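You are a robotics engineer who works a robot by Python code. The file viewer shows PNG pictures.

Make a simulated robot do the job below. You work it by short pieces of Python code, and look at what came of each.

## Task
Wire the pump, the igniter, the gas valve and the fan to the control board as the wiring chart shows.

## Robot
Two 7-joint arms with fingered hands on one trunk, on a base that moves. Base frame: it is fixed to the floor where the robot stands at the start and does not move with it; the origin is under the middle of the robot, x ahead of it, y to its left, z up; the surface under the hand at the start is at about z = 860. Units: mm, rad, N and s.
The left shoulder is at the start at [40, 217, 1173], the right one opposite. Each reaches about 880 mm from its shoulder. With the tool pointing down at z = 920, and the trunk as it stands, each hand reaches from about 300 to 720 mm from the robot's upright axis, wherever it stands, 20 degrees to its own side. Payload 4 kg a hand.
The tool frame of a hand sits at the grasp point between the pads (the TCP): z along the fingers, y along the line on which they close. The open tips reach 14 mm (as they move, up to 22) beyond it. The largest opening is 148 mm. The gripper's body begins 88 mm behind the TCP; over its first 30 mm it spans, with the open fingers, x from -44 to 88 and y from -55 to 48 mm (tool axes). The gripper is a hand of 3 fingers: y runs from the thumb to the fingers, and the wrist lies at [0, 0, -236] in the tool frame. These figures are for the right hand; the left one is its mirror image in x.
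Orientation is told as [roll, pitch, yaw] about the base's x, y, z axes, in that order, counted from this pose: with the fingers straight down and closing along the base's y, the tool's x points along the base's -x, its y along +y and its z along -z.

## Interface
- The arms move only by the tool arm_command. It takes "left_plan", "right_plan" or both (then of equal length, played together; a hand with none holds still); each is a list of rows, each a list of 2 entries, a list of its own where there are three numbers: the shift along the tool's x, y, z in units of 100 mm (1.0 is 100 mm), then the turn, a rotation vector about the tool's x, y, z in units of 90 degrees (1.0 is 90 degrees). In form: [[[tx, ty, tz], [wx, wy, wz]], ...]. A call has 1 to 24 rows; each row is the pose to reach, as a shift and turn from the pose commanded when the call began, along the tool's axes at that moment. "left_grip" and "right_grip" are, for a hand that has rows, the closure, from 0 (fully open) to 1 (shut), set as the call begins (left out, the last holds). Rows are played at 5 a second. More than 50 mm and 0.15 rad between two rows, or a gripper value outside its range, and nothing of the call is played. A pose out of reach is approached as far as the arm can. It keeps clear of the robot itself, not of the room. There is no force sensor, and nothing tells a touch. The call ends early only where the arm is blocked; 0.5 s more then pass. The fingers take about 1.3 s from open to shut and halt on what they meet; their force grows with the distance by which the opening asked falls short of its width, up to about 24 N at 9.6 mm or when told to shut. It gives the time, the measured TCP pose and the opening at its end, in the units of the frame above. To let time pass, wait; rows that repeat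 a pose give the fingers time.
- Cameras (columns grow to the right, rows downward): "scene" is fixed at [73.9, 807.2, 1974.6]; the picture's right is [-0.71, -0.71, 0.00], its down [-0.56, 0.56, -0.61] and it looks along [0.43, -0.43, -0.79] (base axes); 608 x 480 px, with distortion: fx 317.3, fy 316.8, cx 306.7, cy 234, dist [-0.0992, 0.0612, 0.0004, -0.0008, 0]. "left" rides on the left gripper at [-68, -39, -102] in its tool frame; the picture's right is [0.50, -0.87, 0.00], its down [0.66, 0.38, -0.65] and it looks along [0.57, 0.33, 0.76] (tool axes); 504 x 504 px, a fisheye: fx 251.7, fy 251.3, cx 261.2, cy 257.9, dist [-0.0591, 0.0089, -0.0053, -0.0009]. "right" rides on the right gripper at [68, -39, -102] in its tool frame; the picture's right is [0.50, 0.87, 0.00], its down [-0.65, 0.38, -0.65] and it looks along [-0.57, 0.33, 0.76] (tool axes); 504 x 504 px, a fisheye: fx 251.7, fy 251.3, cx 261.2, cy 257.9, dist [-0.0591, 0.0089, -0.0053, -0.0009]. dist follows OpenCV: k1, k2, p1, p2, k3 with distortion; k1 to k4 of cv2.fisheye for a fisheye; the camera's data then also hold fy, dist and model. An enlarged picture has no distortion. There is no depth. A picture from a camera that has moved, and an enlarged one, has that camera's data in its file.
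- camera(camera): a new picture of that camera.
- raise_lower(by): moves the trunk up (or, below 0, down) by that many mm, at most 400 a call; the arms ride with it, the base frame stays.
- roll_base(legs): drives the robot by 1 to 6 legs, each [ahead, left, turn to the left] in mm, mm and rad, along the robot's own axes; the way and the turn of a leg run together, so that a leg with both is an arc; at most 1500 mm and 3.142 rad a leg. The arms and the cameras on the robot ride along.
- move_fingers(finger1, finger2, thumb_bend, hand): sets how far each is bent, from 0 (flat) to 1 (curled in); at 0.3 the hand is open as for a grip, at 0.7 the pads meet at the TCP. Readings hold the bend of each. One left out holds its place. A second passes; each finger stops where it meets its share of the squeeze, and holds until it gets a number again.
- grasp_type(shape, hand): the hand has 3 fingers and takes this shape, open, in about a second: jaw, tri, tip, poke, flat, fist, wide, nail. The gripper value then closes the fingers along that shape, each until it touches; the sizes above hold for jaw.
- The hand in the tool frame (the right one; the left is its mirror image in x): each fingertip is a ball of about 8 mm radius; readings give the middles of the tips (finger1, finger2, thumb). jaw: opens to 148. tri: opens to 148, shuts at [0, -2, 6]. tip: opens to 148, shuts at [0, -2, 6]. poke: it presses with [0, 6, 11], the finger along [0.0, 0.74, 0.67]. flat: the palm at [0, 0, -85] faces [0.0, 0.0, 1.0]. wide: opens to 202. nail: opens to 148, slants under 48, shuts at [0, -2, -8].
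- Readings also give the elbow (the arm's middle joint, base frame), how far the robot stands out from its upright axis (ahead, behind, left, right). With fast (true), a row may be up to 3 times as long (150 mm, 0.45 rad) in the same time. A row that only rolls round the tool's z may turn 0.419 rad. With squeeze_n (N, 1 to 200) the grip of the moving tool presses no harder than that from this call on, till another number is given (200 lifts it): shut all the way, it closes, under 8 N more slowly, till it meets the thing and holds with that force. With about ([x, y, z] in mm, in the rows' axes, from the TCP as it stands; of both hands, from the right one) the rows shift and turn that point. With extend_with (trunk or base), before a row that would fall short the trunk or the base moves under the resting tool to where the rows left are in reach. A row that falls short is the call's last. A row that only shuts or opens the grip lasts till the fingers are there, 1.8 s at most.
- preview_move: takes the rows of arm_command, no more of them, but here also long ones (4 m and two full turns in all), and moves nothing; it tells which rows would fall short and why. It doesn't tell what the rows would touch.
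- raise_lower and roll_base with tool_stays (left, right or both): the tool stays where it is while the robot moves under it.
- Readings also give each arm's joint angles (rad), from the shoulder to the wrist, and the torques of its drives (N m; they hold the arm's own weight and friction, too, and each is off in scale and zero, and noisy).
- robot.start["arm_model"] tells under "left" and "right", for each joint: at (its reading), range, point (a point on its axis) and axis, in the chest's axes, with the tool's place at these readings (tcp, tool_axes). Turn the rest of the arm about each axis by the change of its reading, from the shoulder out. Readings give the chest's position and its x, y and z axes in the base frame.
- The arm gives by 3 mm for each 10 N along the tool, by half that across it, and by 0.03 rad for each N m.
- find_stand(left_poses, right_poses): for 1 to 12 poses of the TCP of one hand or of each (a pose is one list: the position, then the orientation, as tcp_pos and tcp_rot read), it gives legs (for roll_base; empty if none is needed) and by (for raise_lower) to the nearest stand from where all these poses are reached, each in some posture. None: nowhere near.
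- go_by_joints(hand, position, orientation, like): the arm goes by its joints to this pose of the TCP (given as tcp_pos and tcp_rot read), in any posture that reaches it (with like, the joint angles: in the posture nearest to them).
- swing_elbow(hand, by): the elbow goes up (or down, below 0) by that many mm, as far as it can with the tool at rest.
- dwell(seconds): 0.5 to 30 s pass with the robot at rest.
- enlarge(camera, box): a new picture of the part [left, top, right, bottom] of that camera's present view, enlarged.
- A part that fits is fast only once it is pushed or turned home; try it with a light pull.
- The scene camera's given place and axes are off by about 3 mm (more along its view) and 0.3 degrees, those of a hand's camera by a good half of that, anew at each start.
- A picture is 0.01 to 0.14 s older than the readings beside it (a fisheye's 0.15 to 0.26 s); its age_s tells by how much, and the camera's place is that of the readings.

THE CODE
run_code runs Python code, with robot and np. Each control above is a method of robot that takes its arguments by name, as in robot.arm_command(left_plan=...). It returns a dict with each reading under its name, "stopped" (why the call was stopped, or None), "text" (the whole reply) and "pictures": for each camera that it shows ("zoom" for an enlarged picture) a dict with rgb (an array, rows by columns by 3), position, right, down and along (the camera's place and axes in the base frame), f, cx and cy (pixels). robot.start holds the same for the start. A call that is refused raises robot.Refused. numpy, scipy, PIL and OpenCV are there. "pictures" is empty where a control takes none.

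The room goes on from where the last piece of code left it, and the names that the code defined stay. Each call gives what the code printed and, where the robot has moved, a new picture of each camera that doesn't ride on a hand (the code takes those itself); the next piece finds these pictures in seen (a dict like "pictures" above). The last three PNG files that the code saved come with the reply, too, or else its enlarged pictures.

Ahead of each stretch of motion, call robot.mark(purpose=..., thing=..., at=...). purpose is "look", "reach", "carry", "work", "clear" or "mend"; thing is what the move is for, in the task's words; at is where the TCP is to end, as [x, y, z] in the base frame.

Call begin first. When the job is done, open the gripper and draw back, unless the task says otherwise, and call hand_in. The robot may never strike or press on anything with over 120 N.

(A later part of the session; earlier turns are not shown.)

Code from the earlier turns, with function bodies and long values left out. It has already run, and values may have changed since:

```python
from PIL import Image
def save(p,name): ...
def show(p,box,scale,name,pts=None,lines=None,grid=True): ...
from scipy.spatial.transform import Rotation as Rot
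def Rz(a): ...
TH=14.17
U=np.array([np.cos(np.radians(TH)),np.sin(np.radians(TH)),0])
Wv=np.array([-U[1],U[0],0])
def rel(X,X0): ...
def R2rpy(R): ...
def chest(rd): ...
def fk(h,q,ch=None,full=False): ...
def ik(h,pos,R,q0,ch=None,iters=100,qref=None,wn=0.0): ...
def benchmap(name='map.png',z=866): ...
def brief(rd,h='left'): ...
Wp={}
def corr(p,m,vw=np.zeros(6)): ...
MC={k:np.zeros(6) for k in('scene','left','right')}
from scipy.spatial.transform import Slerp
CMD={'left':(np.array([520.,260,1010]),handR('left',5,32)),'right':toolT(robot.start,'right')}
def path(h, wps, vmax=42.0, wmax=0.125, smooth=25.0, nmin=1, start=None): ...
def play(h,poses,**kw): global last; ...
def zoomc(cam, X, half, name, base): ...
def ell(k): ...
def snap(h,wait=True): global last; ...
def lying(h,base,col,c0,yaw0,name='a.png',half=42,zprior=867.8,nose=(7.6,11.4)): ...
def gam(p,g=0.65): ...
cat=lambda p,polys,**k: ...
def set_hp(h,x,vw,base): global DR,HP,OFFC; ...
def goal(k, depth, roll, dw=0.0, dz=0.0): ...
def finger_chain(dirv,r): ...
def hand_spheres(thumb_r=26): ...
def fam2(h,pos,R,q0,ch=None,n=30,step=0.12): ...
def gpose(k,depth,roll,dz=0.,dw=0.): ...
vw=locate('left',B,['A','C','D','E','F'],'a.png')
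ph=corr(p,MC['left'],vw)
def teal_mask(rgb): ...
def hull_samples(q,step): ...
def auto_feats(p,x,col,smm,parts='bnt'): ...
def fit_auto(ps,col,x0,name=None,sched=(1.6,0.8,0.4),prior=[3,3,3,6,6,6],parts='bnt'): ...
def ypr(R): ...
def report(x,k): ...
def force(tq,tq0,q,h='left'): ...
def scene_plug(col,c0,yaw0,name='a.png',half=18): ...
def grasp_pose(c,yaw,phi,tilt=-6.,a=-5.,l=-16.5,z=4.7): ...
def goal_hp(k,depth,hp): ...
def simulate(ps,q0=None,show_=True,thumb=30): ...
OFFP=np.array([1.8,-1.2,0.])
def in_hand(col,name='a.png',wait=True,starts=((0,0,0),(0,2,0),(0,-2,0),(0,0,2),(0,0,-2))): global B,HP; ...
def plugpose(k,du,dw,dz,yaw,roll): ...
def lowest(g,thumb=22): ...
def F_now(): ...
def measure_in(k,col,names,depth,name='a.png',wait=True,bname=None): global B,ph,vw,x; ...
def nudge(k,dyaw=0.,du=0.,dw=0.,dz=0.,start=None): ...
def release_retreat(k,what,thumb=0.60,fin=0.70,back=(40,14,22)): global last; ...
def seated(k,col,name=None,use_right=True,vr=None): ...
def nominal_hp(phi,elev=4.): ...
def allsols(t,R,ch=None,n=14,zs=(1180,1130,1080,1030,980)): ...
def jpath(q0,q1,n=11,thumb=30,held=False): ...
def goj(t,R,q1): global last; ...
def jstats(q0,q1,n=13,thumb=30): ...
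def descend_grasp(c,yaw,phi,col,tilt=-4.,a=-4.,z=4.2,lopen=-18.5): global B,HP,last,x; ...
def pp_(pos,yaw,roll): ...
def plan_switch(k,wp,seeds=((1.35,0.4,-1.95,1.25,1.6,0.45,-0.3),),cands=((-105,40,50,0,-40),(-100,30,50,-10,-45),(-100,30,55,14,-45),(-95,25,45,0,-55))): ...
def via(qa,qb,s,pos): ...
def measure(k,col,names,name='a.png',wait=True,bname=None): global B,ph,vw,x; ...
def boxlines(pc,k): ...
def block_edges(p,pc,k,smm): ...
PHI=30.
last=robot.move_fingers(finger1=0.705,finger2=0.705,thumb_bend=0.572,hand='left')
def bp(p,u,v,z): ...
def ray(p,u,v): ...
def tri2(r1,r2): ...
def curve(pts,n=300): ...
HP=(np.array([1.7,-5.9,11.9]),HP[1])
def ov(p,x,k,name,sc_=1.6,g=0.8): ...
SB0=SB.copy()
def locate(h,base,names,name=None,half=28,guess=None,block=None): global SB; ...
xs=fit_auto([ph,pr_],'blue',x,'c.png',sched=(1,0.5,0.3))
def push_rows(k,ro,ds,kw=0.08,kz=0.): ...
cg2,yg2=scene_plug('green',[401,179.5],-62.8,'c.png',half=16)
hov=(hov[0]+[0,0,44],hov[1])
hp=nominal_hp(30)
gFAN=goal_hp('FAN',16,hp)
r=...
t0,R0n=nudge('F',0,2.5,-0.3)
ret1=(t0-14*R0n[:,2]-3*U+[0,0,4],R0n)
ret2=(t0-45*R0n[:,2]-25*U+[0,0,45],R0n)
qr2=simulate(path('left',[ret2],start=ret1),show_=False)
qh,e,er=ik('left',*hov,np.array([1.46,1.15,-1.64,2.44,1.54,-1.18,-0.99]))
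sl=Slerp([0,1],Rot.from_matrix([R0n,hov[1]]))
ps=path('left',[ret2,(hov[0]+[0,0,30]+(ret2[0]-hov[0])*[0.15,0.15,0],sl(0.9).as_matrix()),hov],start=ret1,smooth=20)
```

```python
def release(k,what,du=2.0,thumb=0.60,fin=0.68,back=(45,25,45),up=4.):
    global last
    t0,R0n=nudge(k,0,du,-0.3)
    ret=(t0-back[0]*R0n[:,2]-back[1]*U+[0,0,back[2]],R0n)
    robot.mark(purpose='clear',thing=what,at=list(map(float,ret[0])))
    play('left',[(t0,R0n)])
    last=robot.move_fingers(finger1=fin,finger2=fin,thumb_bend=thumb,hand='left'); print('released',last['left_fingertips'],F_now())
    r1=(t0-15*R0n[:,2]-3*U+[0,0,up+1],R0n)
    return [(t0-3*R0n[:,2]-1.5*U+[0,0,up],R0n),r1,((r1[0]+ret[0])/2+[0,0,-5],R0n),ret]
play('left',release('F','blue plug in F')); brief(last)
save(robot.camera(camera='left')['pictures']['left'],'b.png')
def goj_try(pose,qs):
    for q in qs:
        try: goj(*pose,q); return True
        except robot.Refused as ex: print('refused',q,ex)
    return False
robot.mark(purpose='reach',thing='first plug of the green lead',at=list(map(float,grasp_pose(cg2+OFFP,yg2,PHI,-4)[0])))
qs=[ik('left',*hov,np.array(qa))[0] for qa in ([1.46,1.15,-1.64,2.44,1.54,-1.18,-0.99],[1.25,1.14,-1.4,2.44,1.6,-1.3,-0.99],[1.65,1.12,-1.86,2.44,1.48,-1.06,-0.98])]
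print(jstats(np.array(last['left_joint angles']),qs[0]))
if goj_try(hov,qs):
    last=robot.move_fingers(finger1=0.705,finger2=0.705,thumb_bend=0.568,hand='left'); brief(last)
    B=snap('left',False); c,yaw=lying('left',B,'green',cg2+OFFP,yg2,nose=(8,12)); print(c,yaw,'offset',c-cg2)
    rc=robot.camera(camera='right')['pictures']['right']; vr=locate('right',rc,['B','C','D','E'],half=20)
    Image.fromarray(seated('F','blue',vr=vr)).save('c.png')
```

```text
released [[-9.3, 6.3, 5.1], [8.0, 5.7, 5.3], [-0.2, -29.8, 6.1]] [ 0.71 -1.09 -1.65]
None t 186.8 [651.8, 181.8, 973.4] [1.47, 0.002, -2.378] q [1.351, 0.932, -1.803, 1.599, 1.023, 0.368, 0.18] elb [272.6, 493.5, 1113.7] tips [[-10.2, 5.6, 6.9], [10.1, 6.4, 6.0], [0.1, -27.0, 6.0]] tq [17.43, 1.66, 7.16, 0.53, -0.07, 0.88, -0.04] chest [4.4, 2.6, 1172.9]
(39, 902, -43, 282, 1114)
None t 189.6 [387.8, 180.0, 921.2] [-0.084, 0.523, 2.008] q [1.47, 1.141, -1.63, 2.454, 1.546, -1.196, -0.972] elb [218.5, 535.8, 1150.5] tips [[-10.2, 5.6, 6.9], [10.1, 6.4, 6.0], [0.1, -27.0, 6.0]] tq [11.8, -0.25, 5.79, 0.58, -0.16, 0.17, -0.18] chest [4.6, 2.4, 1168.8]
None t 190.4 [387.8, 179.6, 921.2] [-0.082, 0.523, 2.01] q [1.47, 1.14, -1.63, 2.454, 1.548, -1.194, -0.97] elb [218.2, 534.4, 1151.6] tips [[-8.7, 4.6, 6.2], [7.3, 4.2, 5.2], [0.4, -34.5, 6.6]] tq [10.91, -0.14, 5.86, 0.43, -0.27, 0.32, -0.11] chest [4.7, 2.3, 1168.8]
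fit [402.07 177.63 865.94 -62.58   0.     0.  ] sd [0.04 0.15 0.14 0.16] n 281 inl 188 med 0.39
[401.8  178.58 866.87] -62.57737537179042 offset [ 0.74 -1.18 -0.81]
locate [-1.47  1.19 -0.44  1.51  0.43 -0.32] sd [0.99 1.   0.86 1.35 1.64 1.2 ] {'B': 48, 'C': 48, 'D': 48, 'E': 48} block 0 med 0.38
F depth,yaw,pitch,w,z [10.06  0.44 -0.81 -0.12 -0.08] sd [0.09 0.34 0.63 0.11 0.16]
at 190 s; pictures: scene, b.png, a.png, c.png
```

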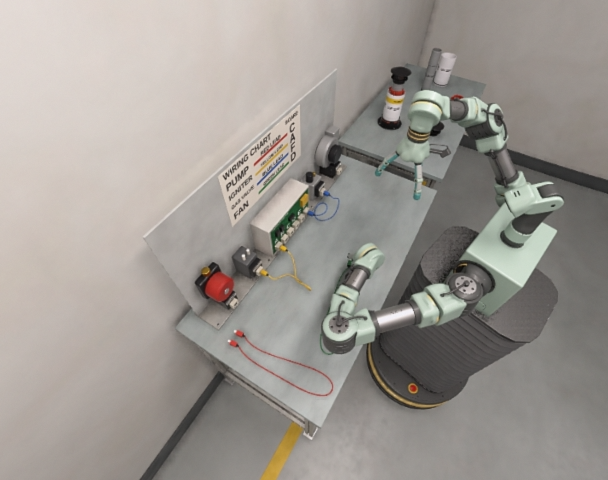

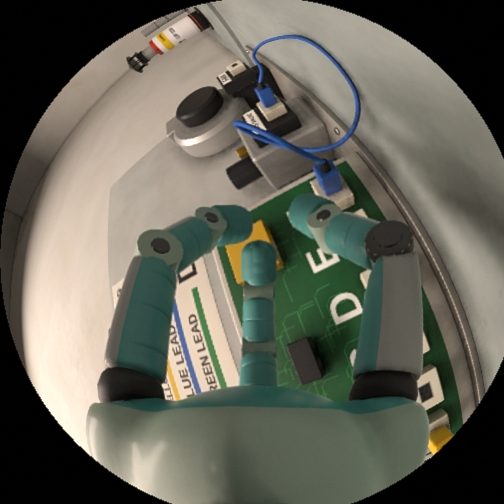

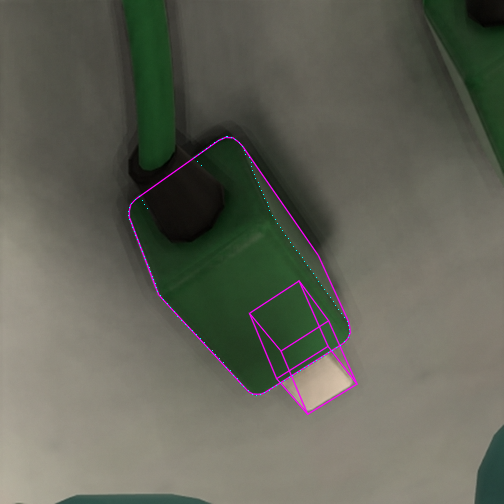

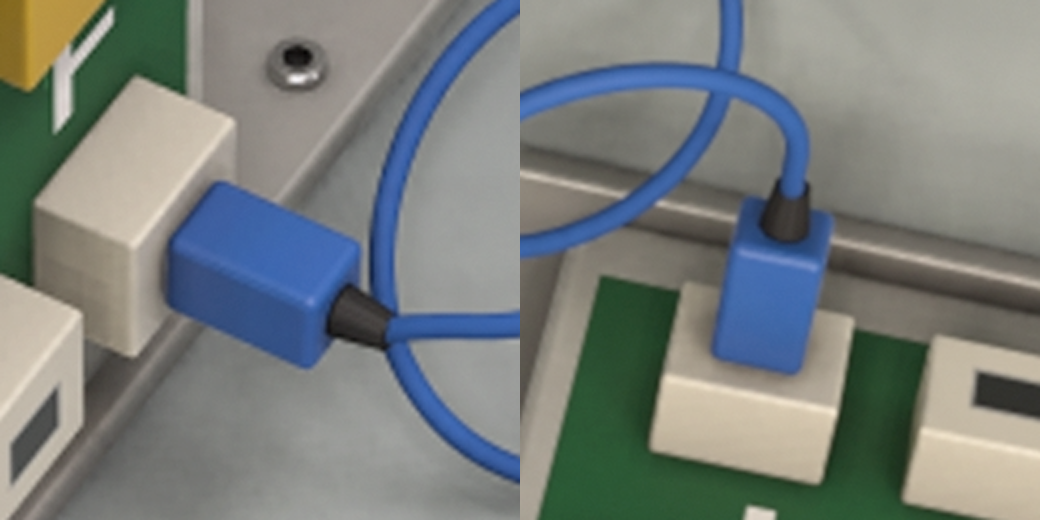

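```python
descend_grasp(c,yaw,30,'green',a=-5.,z=3.6)
x=in_hand('green'); print(x)
```

```text
None t 191.7 [385.3, 180.2, 877.3] [-0.082, 0.523, 2.008] q [1.333, 1.129, -1.656, 2.423, 1.37, -1.126, -0.984] elb [217.5, 533.4, 1122.8] tips [[-6.8, 3.4, 6.0], [8.0, 3.7, 5.2], [0.4, -34.5, 6.6]] tq [10.03, 1.98, 5.35, 0.62, -0.36, 0.16, -0.17] chest [4.5, 2.3, 1168.9]
None t 192.9 [385.5, 180.5, 876.8] [-0.082, 0.523, 2.01] q [1.332, 1.129, -1.656, 2.423, 1.368, -1.126, -0.984] elb [217.5, 533.4, 1122.8] tips [[-5.2, 7.1, 5.4], [6.6, 6.3, 5.3], [0.0, -18.7, 6.6]] tq [10.16, 1.4, 5.52, 1.28, -0.12, 0.19, -0.17] chest [4.6, 2.2, 1168.8]
fit [394.88 175.17 867.27 -62.36   0.53   0.75] sd [0.1  0.36 0.2  0.13 0.18 0.47] sh [] n 163 med 0.61 out 3
   pts [73, 40, 50]
HP [ 2.28 -5.04 11.64] hand axis in plug frame [ 0.51  0.05 -0.86]
tips in plug frame [[-9.6, -12.2, 0.9], [0.5, -11.8, 7.0], [-4.5, 13.5, 4.0]]
[394.88 175.17 867.27 -62.36   0.53   0.75]
at 193 s; pictures: scene, a.png
```

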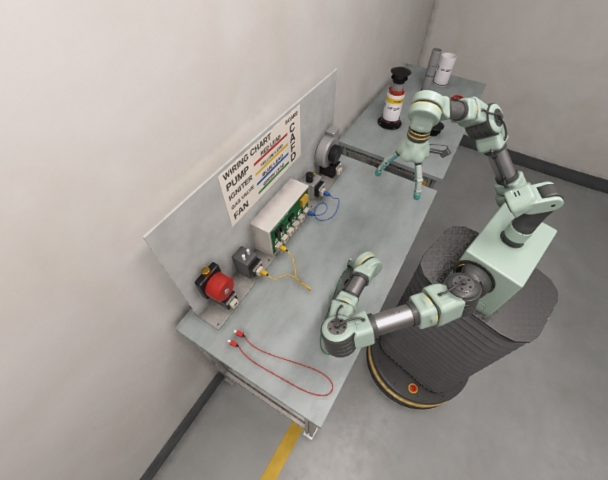

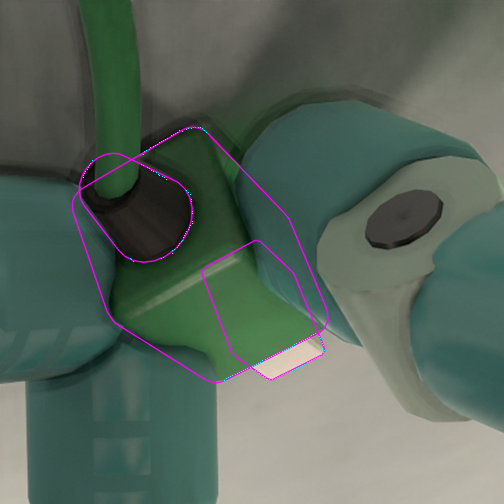

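```python
OFFC=np.array([1.8,-0.8,1.6]); DR=np.eye(3); HP_pick=HP
t,R=CMD['left']
l1=(t+[1,-2,22],R); l2=pp_((440,105,945),-52,-8)
ps=path('left',[l1,l2],smooth=12); ql=simulate(ps)
sh=-140*Wv-3*U; c0,Rc0=chest(last); ch2=(c0+sh,Rc0)
g_pre=plugpose('FAN',-68,0,18,TH,-90)
qF,e,er=ik('left',*g_pre,np.array([1.4,0.45,-2.0,1.2,1.6,0.45,-0.3]),ch2); print(qF,e)
Fm=np.array(fam2('left',*g_pre,qF,ch2,n=10,step=0.25))
for q in Fm: print(q,fk('left',q,ch2,True)[2][3].round())
print('goal',ik('left',*goal('FAN',18,-90),qF,ch2))
for s in np.linspace(0,1,11):
    q=ql+(qF-ql)*s; tt_,R_=fk('left',q,ch2); Sx=hand_spheres(22); Wd=Sx[:,:3]@R_.T+tt_; print(tt_.round(),(Wd[:,2]-Sx[:,3]).min().round(),((Wd-Wp['A'])@U+Sx[:,3]).max().round())
```

```text
[389. 175. 895.] [ 1.38  1.12 -1.64  2.42  1.44 -1.15 -0.98] 0.0 elb [ 224.  533. 1133.] low 875.0 front -265.0
[405. 150. 920.] [ 1.46  1.03 -1.62  2.38  1.55 -1.2  -0.84] 0.0 elb [ 253.  515. 1144.] low 901.0 front -256.0
[423. 122. 943.] [ 1.52  0.94 -1.6   2.32  1.63 -1.22 -0.72] 0.0 elb [ 282.  493. 1156.] low 924.0 front -246.0
[432. 109. 954.] [ 1.55  0.89 -1.59  2.29  1.67 -1.23 -0.66] 0.0 elb [ 294.  482. 1163.] low 935.0 front -241.0
[ 1.33  0.4  -1.91  1.35  1.82  0.55 -0.64] 1.090466146683965e-05
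[ 1.62  0.18 -2.55  1.35  1.89  1.02 -0.43] [ 436.  130. 1163.]
[ 1.58  0.23 -2.44  1.35  1.87  0.94 -0.47] [ 433.  146. 1151.]
[ 1.51  0.3  -2.27  1.35  1.85  0.81 -0.52] [ 426.  167. 1128.]
[ 1.43  0.36 -2.09  1.35  1.83  0.67 -0.58] [ 418.  184. 1104.]
[ 1.33  0.4  -1.91  1.35  1.82  0.55 -0.64] [ 409.  195. 1078.]
[ 1.24  0.42 -1.73  1.35  1.84  0.42 -0.71] [ 398.  202. 1052.]
[ 1.15  0.42 -1.57  1.35  1.88  0.31 -0.81] [ 388.  204. 1028.]
[ 1.08  0.42 -1.43  1.35  1.96  0.21 -0.94] [ 379.  202. 1009.]
[ 1.03  0.41 -1.34  1.35  2.1   0.15 -1.11] [373. 200. 996.]
[ 1.    0.4  -1.29  1.35  2.25  0.12 -1.28] [369. 198. 988.]
[ 0.98  0.4  -1.25  1.35  2.42  0.1  -1.46] [366. 196. 983.]
[ 0.96  0.39 -1.22  1.35  2.58  0.09 -1.65] [364. 195. 979.]
[ 0.95  0.39 -1.2   1.35  2.75  0.08 -1.83] [363. 193. 976.]
[ 0.95  0.39 -1.19  1.35  2.84  0.08 -1.92] [362. 193. 974.]
goal (array([ 1.31,  0.26, -1.95,  0.92,  1.28,  0.54,  0.02]), np.float64(3.4039444242208096e-06), np.float64(1.1051188824055557e-08))
[463. -28. 954.] 935.0 -249.0
[473. -61. 948.] 927.0 -247.0
[487. -93. 945.] 920.0 -232.0
[ 507. -120.  943.] 916.0 -215.0
[ 532. -144.  943.] 914.0 -199.0
[ 562. -163.  943.] 912.0 -185.0
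[ 594. -176.  942.] 907.0 -172.0
[ 629. -182.  942.] 899.0 -143.0
[ 664. -183.  940.] 891.0 -112.0
[ 698. -178.  940.] 885.0 -82.0
[ 729. -166.  939.] 879.0 -51.0
at 193 s; pictures: none, as the robot has not moved
```

```python
robot.mark(purpose='carry',thing='green plug to the fan socket',at=list(map(float,goal('FAN',-3,-90)[0])))
play('left',ps); brief(last)
def base_move(sh):
    global last
    r0=last; p0=np.array(r0['left_tcp_pos']); h0=r0['robot x, y, heading'][2]
    d=Rz(-np.degrees(h0))@sh
    last=robot.roll_base(legs=[[float(d[0]),float(d[1]),float(-h0)]]); brief(last)
    dh=last['robot x, y, heading'][2]-h0
    CMD['left']=(CMD['left'][0]+np.array(last['left_tcp_pos'])-p0,Rz(np.degrees(dh))@CMD['left'][1])
    print('base',r0['robot x, y, heading'],'->',last['robot x, y, heading'],'stopped',last['stopped'])
base_move(sh)
benchmap('c.png');
```

```text
None t 195.0 [432.0, 109.1, 955.7] [0.096, 0.53, 2.278] q [1.557, 0.89, -1.592, 2.299, 1.674, -1.241, -0.649] elb [291.4, 482.2, 1166.1] tips [[-5.2, 7.1, 5.4], [6.6, 6.3, 5.3], [0.0, -18.7, 6.6]] tq [14.09, -1.3, 6.81, -0.54, -0.34, 0.41, -0.14] chest [4.9, 2.2, 1168.8]
None t 196.8 [465.0, -30.6, 954.9] [0.095, 0.527, 2.279] q [1.557, 0.888, -1.592, 2.299, 1.672, -1.241, -0.648] elb [324.5, 344.3, 1167.8] tips [[-5.2, 7.1, 5.4], [6.6, 6.3, 5.3], [0.0, -18.7, 6.6]] tq [14.09, 0.02, 6.94, 0.19, -0.24, 0.38, -0.18] chest [38.0, -137.5, 1170.0]
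base [3.6, -3.2, -0.001] -> [30.1, -137.7, 0.001] stopped None
at 197 s; pictures: scene, c.png
```

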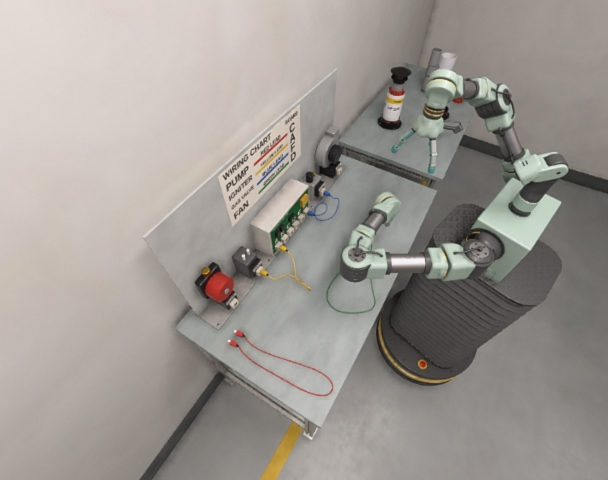

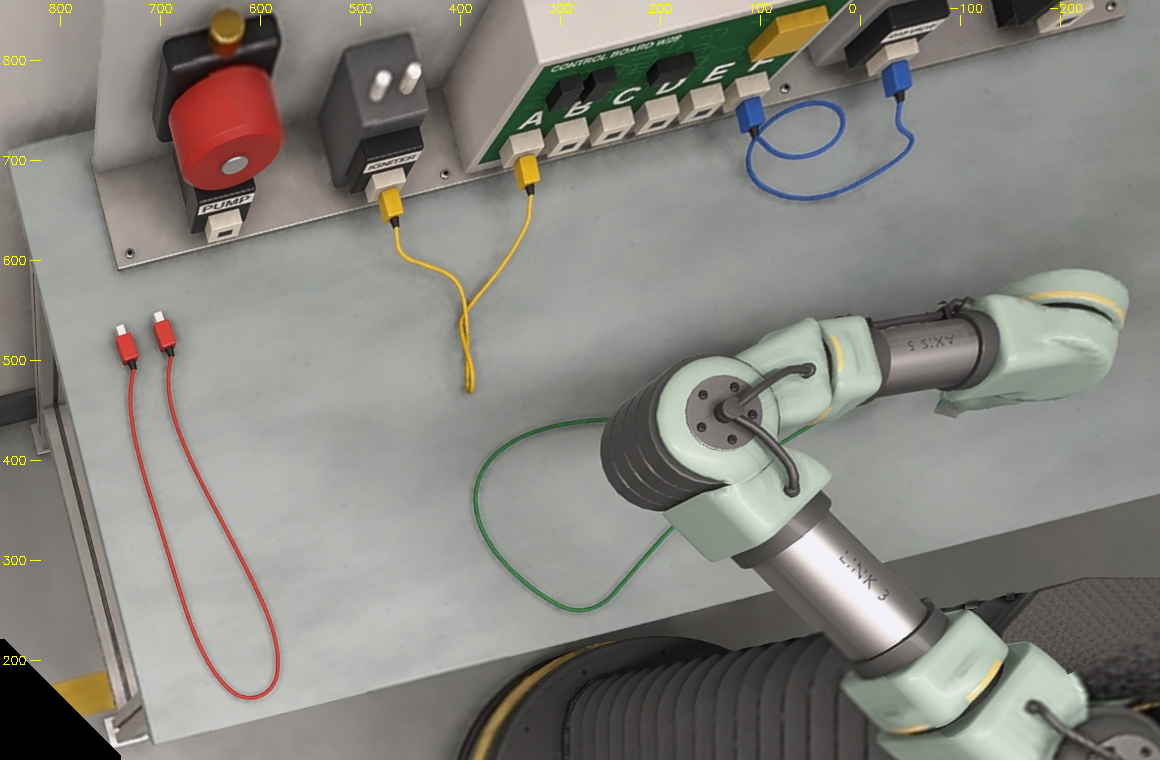

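```python
q0=np.array(last['left_joint angles'])
g_pre=plugpose('FAN',-62,0,16,TH,-90)
qs=[ik('left',*g_pre,np.array(qa))[0] for qa in ([1.33,0.4,-1.91,1.35,1.82,0.55,-0.64],[1.24,0.42,-1.73,1.35,1.84,0.42,-0.71],[1.43,0.36,-2.09,1.35,1.83,0.67,-0.58])]
print([jstats(q0,q) for q in qs])
if goj_try(g_pre,qs):
    x=in_hand('green'); print(x); save(B,'b.png')
    x=measure('FAN','green',['FAN','GAS'],wait=False,bname='c.png')
```

```text
[(72, 875, -45, 347, 1077), (70, 875, -45, 346, 1050), (78, 874, -45, 354, 1102)]
None t 201.0 [735.1, -164.9, 937.6] [1.521, 0.032, -2.36] q [1.3, 0.405, -1.841, 1.34, 1.824, 0.496, -0.661] elb [405.2, 195.5, 1069.5] tips [[-5.2, 7.1, 5.4], [6.6, 6.3, 5.3], [0.0, -18.7, 6.6]] tq [21.52, 0.08, 6.97, 0.56, -0.19, 0.8, -0.13] chest [36.5, -134.8, 1169.2]
fit [ 745.79 -172.31  931.82   13.93   -0.27  -89.04] sd [0.35 0.09 0.08 0.16 0.2  0.42] sh [] n 162 med 0.46 out 1
   pts [78, 30, 54]
HP [ 2.54 -4.88 13.21] hand axis in plug frame [ 0.51  0.04 -0.86]
tips in plug frame [[-10.6, -12.1, 2.3], [-0.5, -11.5, 8.4], [-5.6, 13.6, 4.9]]
[ 745.79 -172.31  931.82   13.93   -0.27  -89.04]
locate [-0.06  1.54 -2.13 -0.06  0.58  0.39] sd [1.97 0.4  0.48 1.97 1.96 1.96] {'FAN': 0, 'GAS': 0} block 62 med 0.16
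fit [ 744.74 -171.75  930.1    14.12   -0.63  -89.13] sd [0.35 0.09 0.08 0.16 0.13 0.42] sh [] n 175 med 0.43 out 4
   pts [79, 40, 56]
nose tip [-37.31  -1.68  16.22] yaw -0.09 pitch -0.63 roll -89.13
true-cmd [-0.64  0.51 -1.65] plug in hand [ 2.45 -4.95 12.86] was [ 2.54 -4.88 13.21] tq [21.23, -0.1, 6.85, 0.23, -0.24, 0.7, -0.05] elbow [405.2, 195.5, 1069.5]
at 201 s; pictures: scene, b.png, c.png, a.png
```

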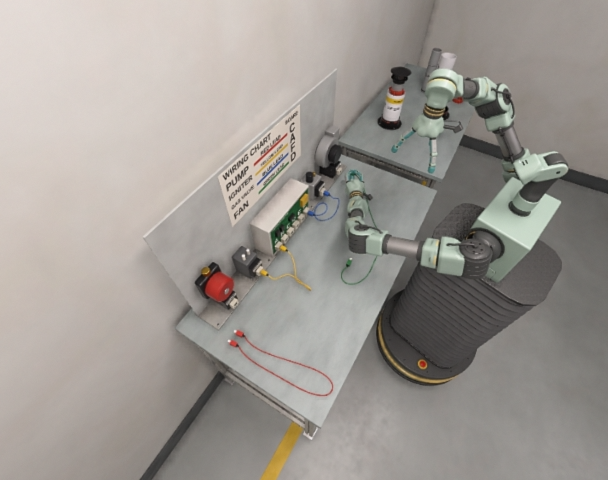

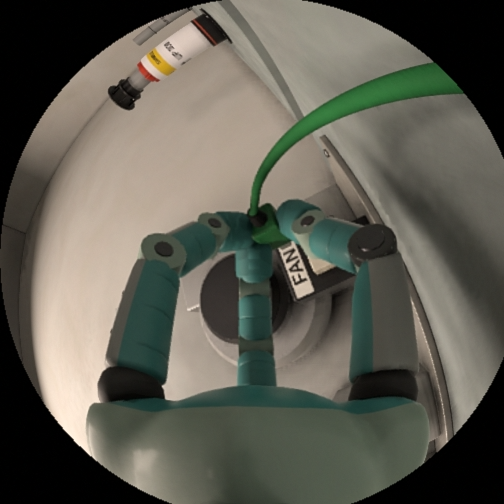

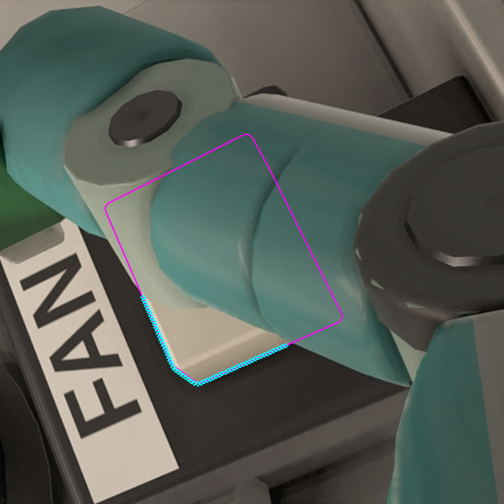

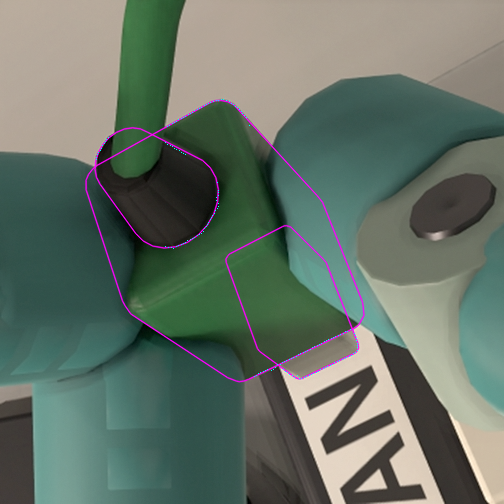

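```python
rc=robot.camera(camera='right')['pictures']['right']; save(rc,'a.png')
X=Wp['FAN']+[0,0,30]
pr_=corr(zoomc('right',X,40,None,rc),MC['right']); sc=robot.camera(camera='scene')['pictures']['scene']; pS=corr(zoomc('scene',X,35,None,sc),MC['scene'])
show(gam(pr_,0.7),(0,0,504,504),1.5,'b.png'); show(gam(pS,0.7),(0,0,608,480),1.5,'c.png')
g=goal('FAN',12,-90); Sx=hand_spheres(20); Wd=Sx[:,:3]@g[1].T+g[0]-OFFC
Rl=np.array([rel(w,Wp['FAN']) for w in Wd]); i=np.argsort(-(Rl[:,0]+Sx[:,3]))[:8]; print(np.c_[Rl[i],Sx[i,3]].round())
```

```text
[[ -7.  30.  19.  10.]
 [ -7.  30.  19.  10.]
 [ -8.  25.  16.  10.]
 [ -8.  38.  21.  10.]
 [ -8.  19.  14.  10.]
 [ -9.  46.  23.  10.]
 [ -9.  14.  12.  10.]
 [-10.  53.  25.  10.]]
at 201 s; pictures: a.png, b.png, c.png
```

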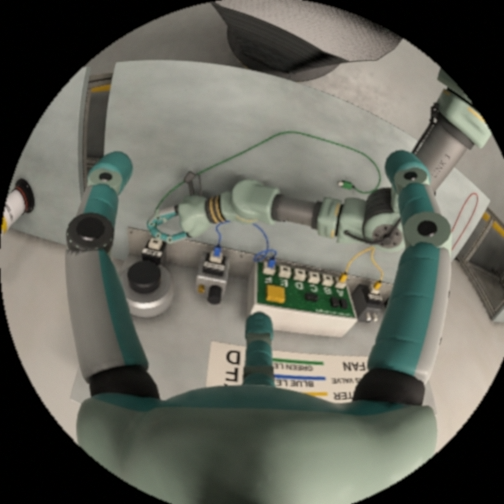

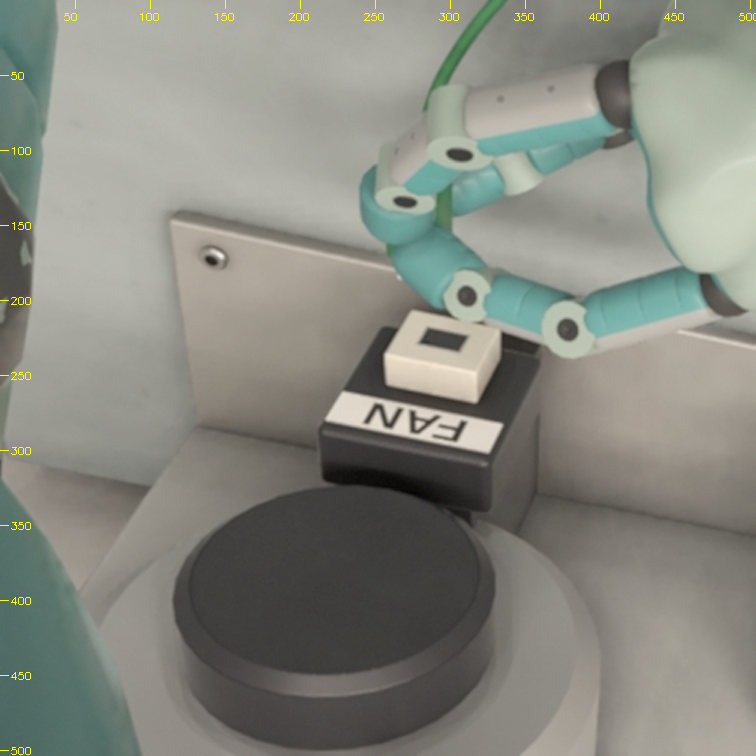

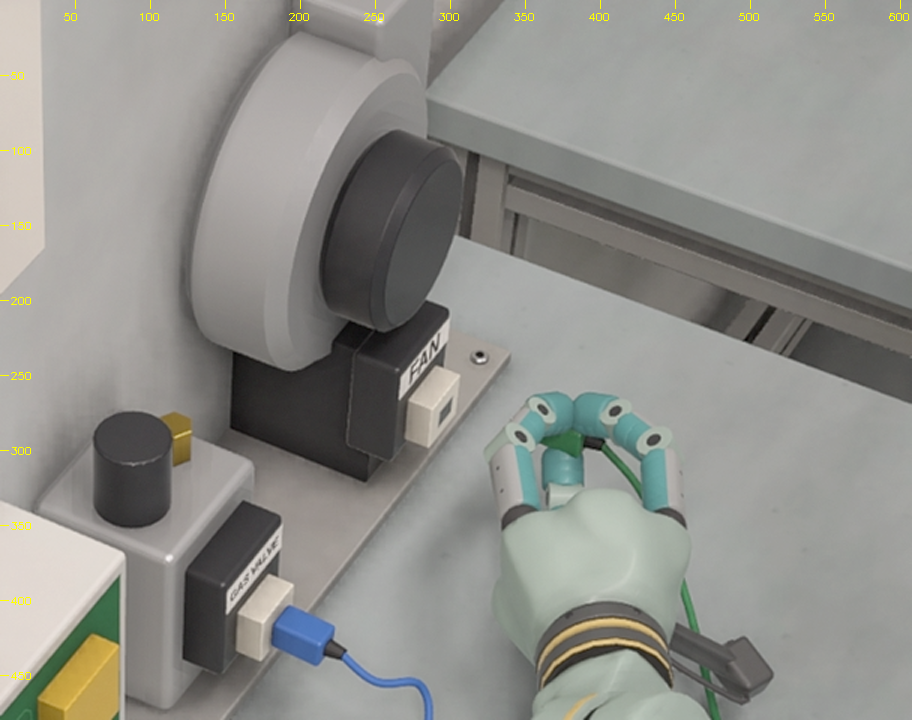

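```python
set_hp('left',x,vw,B); HP=((HP[0]+HP_pick[0])/2,HP[1])
ps=path('left',[goal('FAN',-26,-90,0,2),goal('FAN',-12,-90)],vmax=14,smooth=5); simulate(ps)
play('left',ps); brief(last)
def measure2(k,col,lnames,rnames,wait=True):
    global rc,vr,pr_,xs,x
    x=measure(k,col,lnames,name=None,bname='b.png',wait=wait)
    rc=robot.camera(camera='right')['pictures']['right']; vr=locate('right',rc,rnames,half=20,guess=vr)
    pr_=corr(zoomc('right',Wp[k]-15*U,14,None,rc),MC['right'],vr)
    xs=fit_auto([ph,pr_],col,x,'c.png',sched=(1,0.5,0.3)); report(xs,k)
    ov(pr_,xs,k,'a.png'); return xs
vr=None
xs=measure2('FAN','green',['FAN'],['FAN','E','D','C'])
```

```text
[ 738. -164.  933.] [ 1.28  0.39 -1.82  1.29  1.73  0.48 -0.56] 0.0 elb [ 404.  193. 1062.] low 871.0 front -41.0
[ 745. -161.  926.] [ 1.26  0.38 -1.81  1.23  1.63  0.47 -0.45] 0.0 elb [ 404.  188. 1056.] low 863.0 front -34.0
[ 754. -159.  922.] [ 1.26  0.36 -1.83  1.16  1.53  0.48 -0.34] 0.0 elb [ 406.  181. 1055.] low 860.0 front -24.0
[ 759. -157.  921.] [ 1.27  0.35 -1.84  1.13  1.49  0.49 -0.28] 0.0 elb [ 408.  177. 1056.] low 859.0 front -19.0
None t 202.7 [758.6, -157.6, 920.5] [1.527, 0.012, -2.359] q [1.269, 0.354, -1.834, 1.162, 1.532, 0.48, -0.332] elb [407.8, 178.7, 1058.7] tips [[-5.2, 7.1, 5.4], [6.6, 6.3, 5.3], [0.0, -18.7, 6.6]] tq [22.13, -1.3, 6.74, -0.29, -0.18, 0.73, -0.06] chest [36.6, -134.8, 1169.2]
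locate [ 2.57  0.28 -0.58 -0.14  0.44  0.27] sd [0.86 0.35 0.39 1.91 1.96 1.97] {'FAN': 17} block 81 med 0.28
fit [ 772.71 -164.79  914.74   14.18    0.38  -90.04] sd [0.35 0.09 0.08 0.16 0.16 0.47] sh [] n 161 med 0.43 out 2
   pts [69, 40, 52]
nose tip [-8.49 -1.77  0.46] yaw -0.03 pitch 0.38 roll -90.04
true-cmd [ 2.32 -0.65 -1.06] plug in hand [ 2.55 -4.94 13.04] was [ 2.36 -4.99 12.25] tq [21.42, -0.86, 6.74, 0.19, -0.09, 0.85, -0.16] elbow [407.8, 178.7, 1058.7]
locate [-1.25  0.79 -1.17  0.81  0.61  1.03] sd [0.86 0.95 0.73 1.09 1.63 0.91] {'FAN': 34, 'E': 48, 'D': 48, 'C': 48} block 0 med 0.4
fit [ 772.55 -164.75  914.7    14.13    0.39  -90.03] sd [0.32 0.08 0.07 0.15 0.16 0.46] sh [ 0.09 -0.  ] n 163 med 0.44 out 1
   pts [68, 39, 53, 3]
nose tip [-8.63 -1.71  0.42] yaw -0.08 pitch 0.39 roll -90.03
at 203 s; pictures: scene, b.png, c.png, a.png
```

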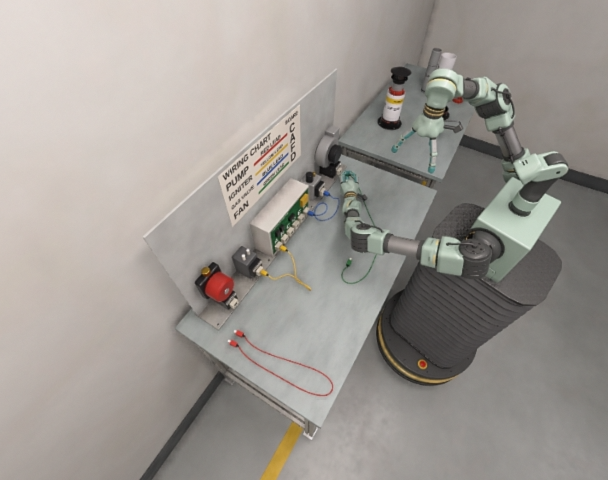

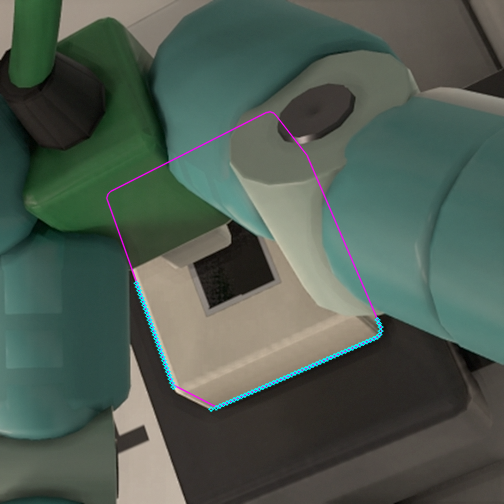

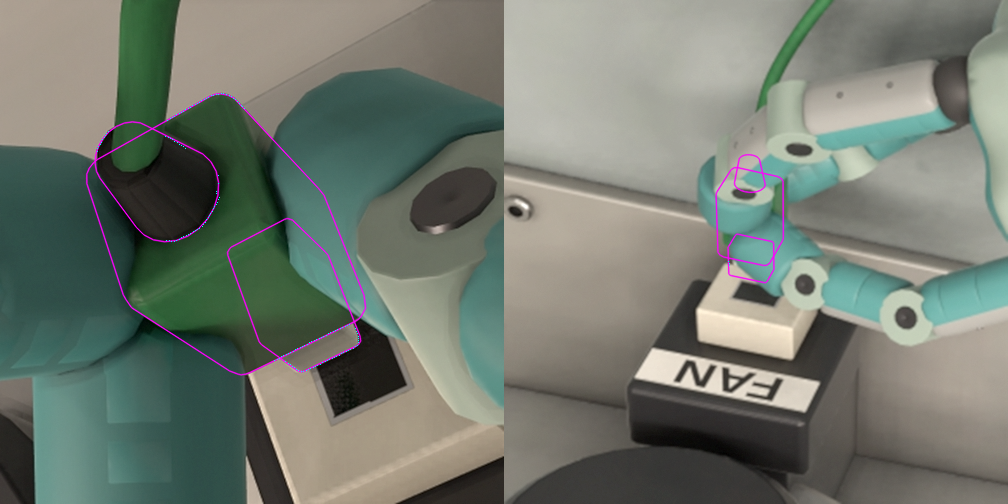

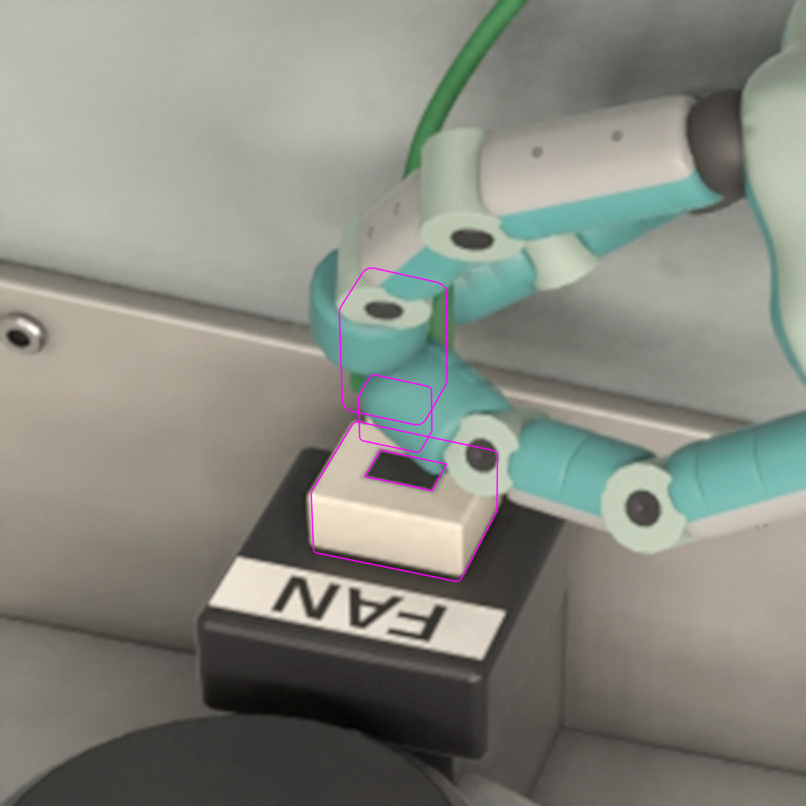

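```python
for dep,w in ((16,14.5),(16,15),(15,15),(14.5,15),(14,15),(15,14.8)):
    SB_dev=SB0*np.array([dep/16,w/14.5,(w-2)/12.5]); print(dep,w,end=' '); locate('left',B,['FAN'],block='FAN')
print(lowest(goal('FAN',10,-90),19))
```

```text
16 14.5 locate [ 2.56  0.28 -0.58 -0.14  0.44  0.27] sd [0.86 0.35 0.39 1.91 1.96 1.97] {'FAN': 17} block 81 med 0.28
16 15 locate [-1.1   0.9  -1.12  0.14  0.52  0.24] sd [0.94 0.36 0.4  1.9  1.96 1.97] {'FAN': 11} block 96 med 0.11
15 15 locate [-1.65  0.59 -1.27  0.06  0.5   0.4 ] sd [0.93 0.36 0.4  1.9  1.96 1.96] {'FAN': 18} block 95 med 0.19
14.5 15 locate [-2.38  0.38 -1.47  0.1   0.41  0.82] sd [0.77 0.35 0.39 1.89 1.96 1.95] {'FAN': 24} block 95 med 0.26
14 15 locate [-2.15  0.25 -1.41  0.09  0.38  0.72] sd [0.68 0.35 0.37 1.89 1.95 1.93] {'FAN': 24} block 95 med 0.25
15 14.8 locate [-0.12  0.31 -1.01 -0.03  0.52  0.56] sd [0.84 0.35 0.39 1.9  1.96 1.96] {'FAN': 21} block 94 med 0.25
([(52, 860.1), (42, 864.1), (41, 864.1), (43, 866.3)], 'wrist', np.float64(871.0))
at 203 s; pictures: 800_zoom.png, 801_zoom.png, 802_zoom.png
```

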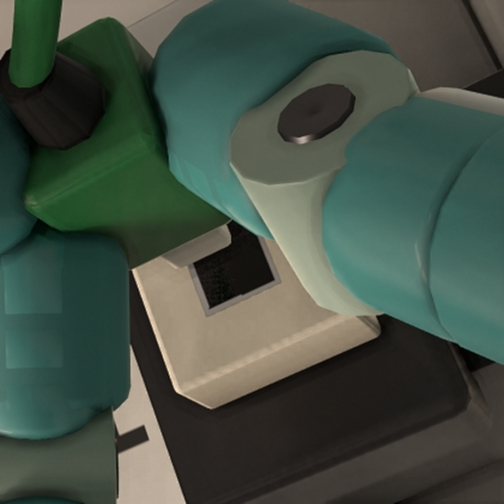

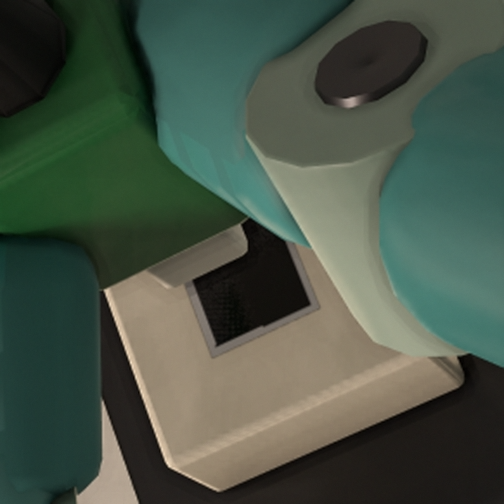

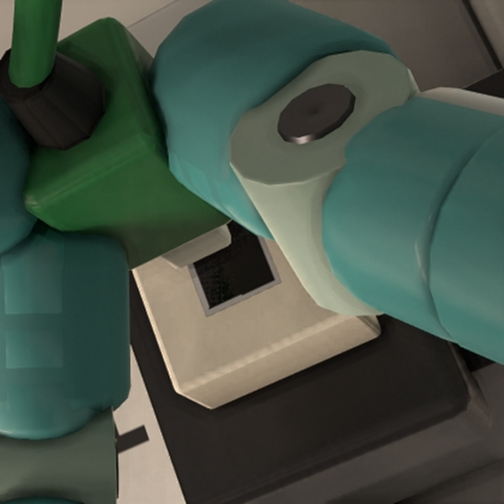

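```python
SB_dev=SB0*np.array([1,15/14.5,13/12.5])
xs=measure2('FAN','green',['FAN'],['FAN','E','D','C'],wait=False)
set_hp('left',xs,vw,B); RO=-88.8
play('left',[goal('FAN',-8,RO),goal('FAN',-4.5,RO),goal('FAN',-3,RO)]); brief(last)
xs=measure2('FAN','green',['FAN'],['FAN','E','D','C'])
```

```text
locate [-1.09  0.9  -1.11  0.13  0.52  0.24] sd [0.94 0.36 0.4  1.9  1.96 1.97] {'FAN': 11} block 96 med 0.11
fit [ 769.   -164.16  914.16   14.16    0.39  -89.94] sd [0.34 0.09 0.08 0.16 0.16 0.45] sh [] n 168 med 0.47 out 3
   pts [71, 40, 57]
nose tip [-11.93  -0.26  -0.13] yaw -0.05 pitch 0.39 roll -89.94
true-cmd [-1.08  0.85 -1.6 ] plug in hand [ 2.51 -4.98 13.  ] was [ 2.36 -4.99 12.25] tq [21.42, -0.86, 6.74, 0.19, -0.09, 0.85, -0.16] elbow [407.8, 178.7, 1058.7]
locate [-1.37  0.51 -1.37  1.17  0.27  1.26] sd [0.86 0.95 0.73 1.09 1.63 0.91] {'FAN': 34, 'E': 48, 'D': 48, 'C': 48} block 0 med 0.38
fit [ 768.95 -164.15  914.16   14.15    0.37  -90.05] sd [0.27 0.07 0.06 0.14 0.16 0.43] sh [-0.02 -0.05] n 177 med 0.41 out 3
   pts [71, 40, 56, 10]
nose tip [-11.97  -0.25  -0.12] yaw -0.06 pitch 0.37 roll -90.05
None t 204.4 [768.3, -155.9, 921.1] [1.52, 0.03, -2.361] q [1.285, 0.337, -1.855, 1.112, 1.478, 0.475, -0.258] elb [407.2, 171.4, 1061.9] tips [[-5.2, 7.1, 5.4], [6.6, 6.3, 5.3], [0.0, -18.7, 6.6]] tq [22.06, -0.24, 6.19, -0.35, -0.19, 0.92, -0.06] chest [36.6, -134.8, 1169.1]
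locate [-2.5   1.93 -1.89  0.31  0.36  0.78] sd [1.83 0.36 0.61 1.92 1.97 1.97] {'FAN': 12} block 74 med 0.29
fit [ 776.23 -161.71  914.03   14.15   -0.29  -89.24] sd [0.34 0.09 0.08 0.16 0.16 0.43] sh [] n 171 med 0.5 out 3
   pts [75, 40, 56]
nose tip [-4.32  0.34  0.02] yaw -0.06 pitch -0.29 roll -89.24
true-cmd [-2.61  1.32 -1.86] plug in hand [ 2.66 -4.92 13.12] was [ 2.49 -4.98 12.97] tq [21.46, -0.08, 6.65, -0.05, -0.04, 0.81, -0.13] elbow [407.2, 171.4, 1061.9]
locate [-1.4   0.23 -1.67  1.55 -0.    1.37] sd [0.87 0.96 0.75 1.14 1.64 0.94] {'FAN': 10, 'E': 48, 'D': 48, 'C': 48} block 0 med 0.44
fit [ 776.52 -161.78  914.08   14.25   -0.17  -89.26] sd [0.31 0.08 0.07 0.15 0.16 0.43] sh [-0.14  0.03] n 175 med 0.49 out 5
   pts [76, 39, 56, 4]
nose tip [-4.06  0.23  0.01] yaw 0.04 pitch -0.17 roll -89.26
at 205 s; pictures: scene, b.png, c.png, a.png
```

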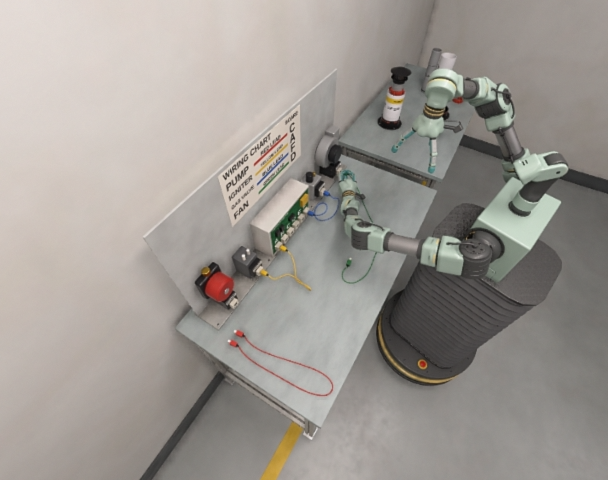

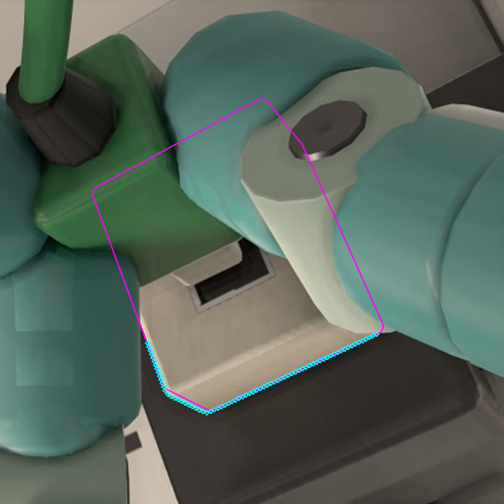

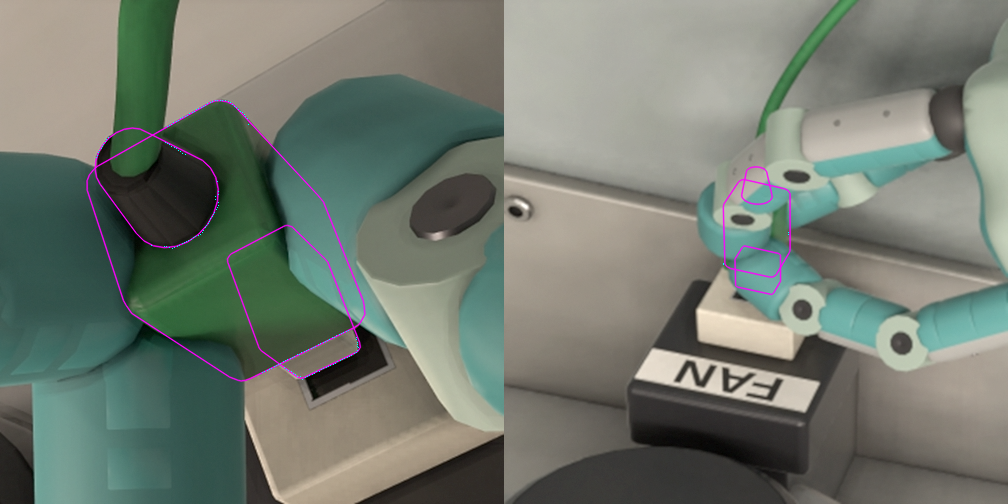

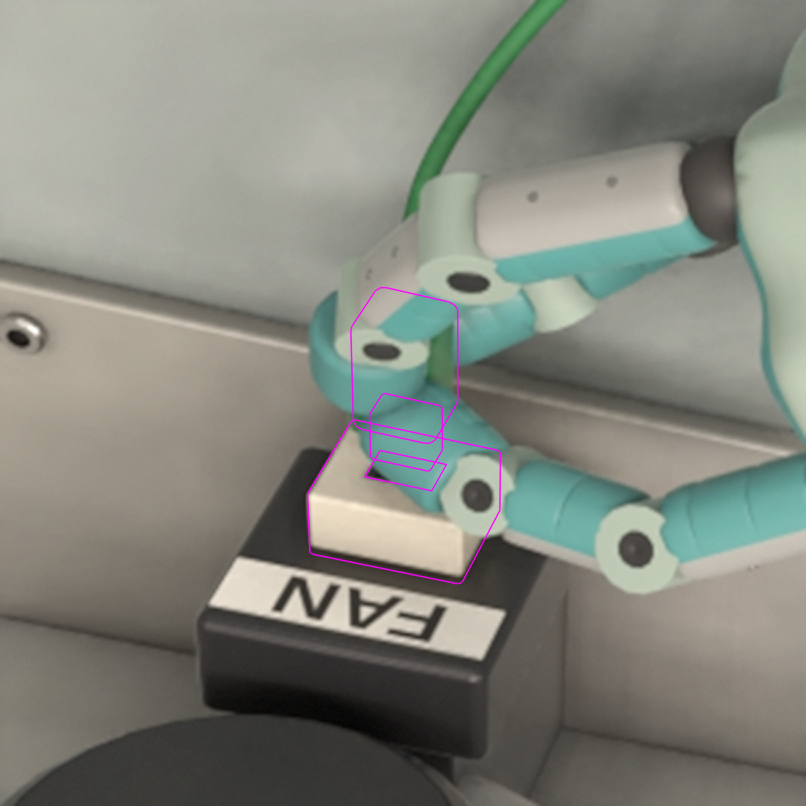

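```python
xs2=xs.copy(); xs2[:3]+=0.5*U-0.15*Wv
set_hp('left',xs2,vw,B); tq0=np.array(last['left_joint torques'])
robot.mark(purpose='work',thing='green plug into the fan socket',at=list(map(float,goal('FAN',16,-90)[0])))
play('left',push_rows('FAN',RO,(-1.5,0,1.5,3.5,5.5,7.5,9.5,11.5),kz=0.1)); print(F_now()); brief(last)
x=measure_in('FAN','green',['FAN'],6,bname='b.png')
```

```text
[11.34 -2.86  0.35]
None t 206.9 [778.0, -152.2, 921.9] [1.51, 0.027, -2.366] q [1.307, 0.311, -1.906, 1.038, 1.382, 0.49, -0.11] elb [412.7, 167.3, 1067.1] tips [[-7.2, 5.5, 5.0], [5.1, 5.1, 4.5], [0.0, -18.7, 6.6]] tq [25.61, 1.85, 7.2, -4.76, 0.61, 1.18, -0.11] chest [34.9, -135.0, 1169.6]
locate [ 0.    2.   -2.7   0.07  0.42  0.44] sd [1.91 0.36 0.62 1.94 1.97 1.97] {'FAN': 6} block 51 med 0.06
fit [ 786.72 -158.96  913.02   14.49   -0.2   -88.23] sd [0.44 0.1  0.13 0.22 0.68 0.42] sh [] n 134 med 0.32 out 1
   pts [78, 56]
nose tip [ 6.52  0.57 -1.03] yaw 0.28 pitch -0.2 roll -88.23
true-cmd [-5.55  0.71 -2.92] plug in hand [ 1.75 -5.49 12.32] was [ 3.16 -4.85 13.76] F [12.37 -3.76 -0.32] elbow [412.7, 167.3, 1067.1]
tips in plug frame [[-11.3, -11.2, 1.5], [-0.9, -10.9, 8.1], [-4.5, 13.0, 4.5]]
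at 207 s; pictures: scene, b.png, a.png
```

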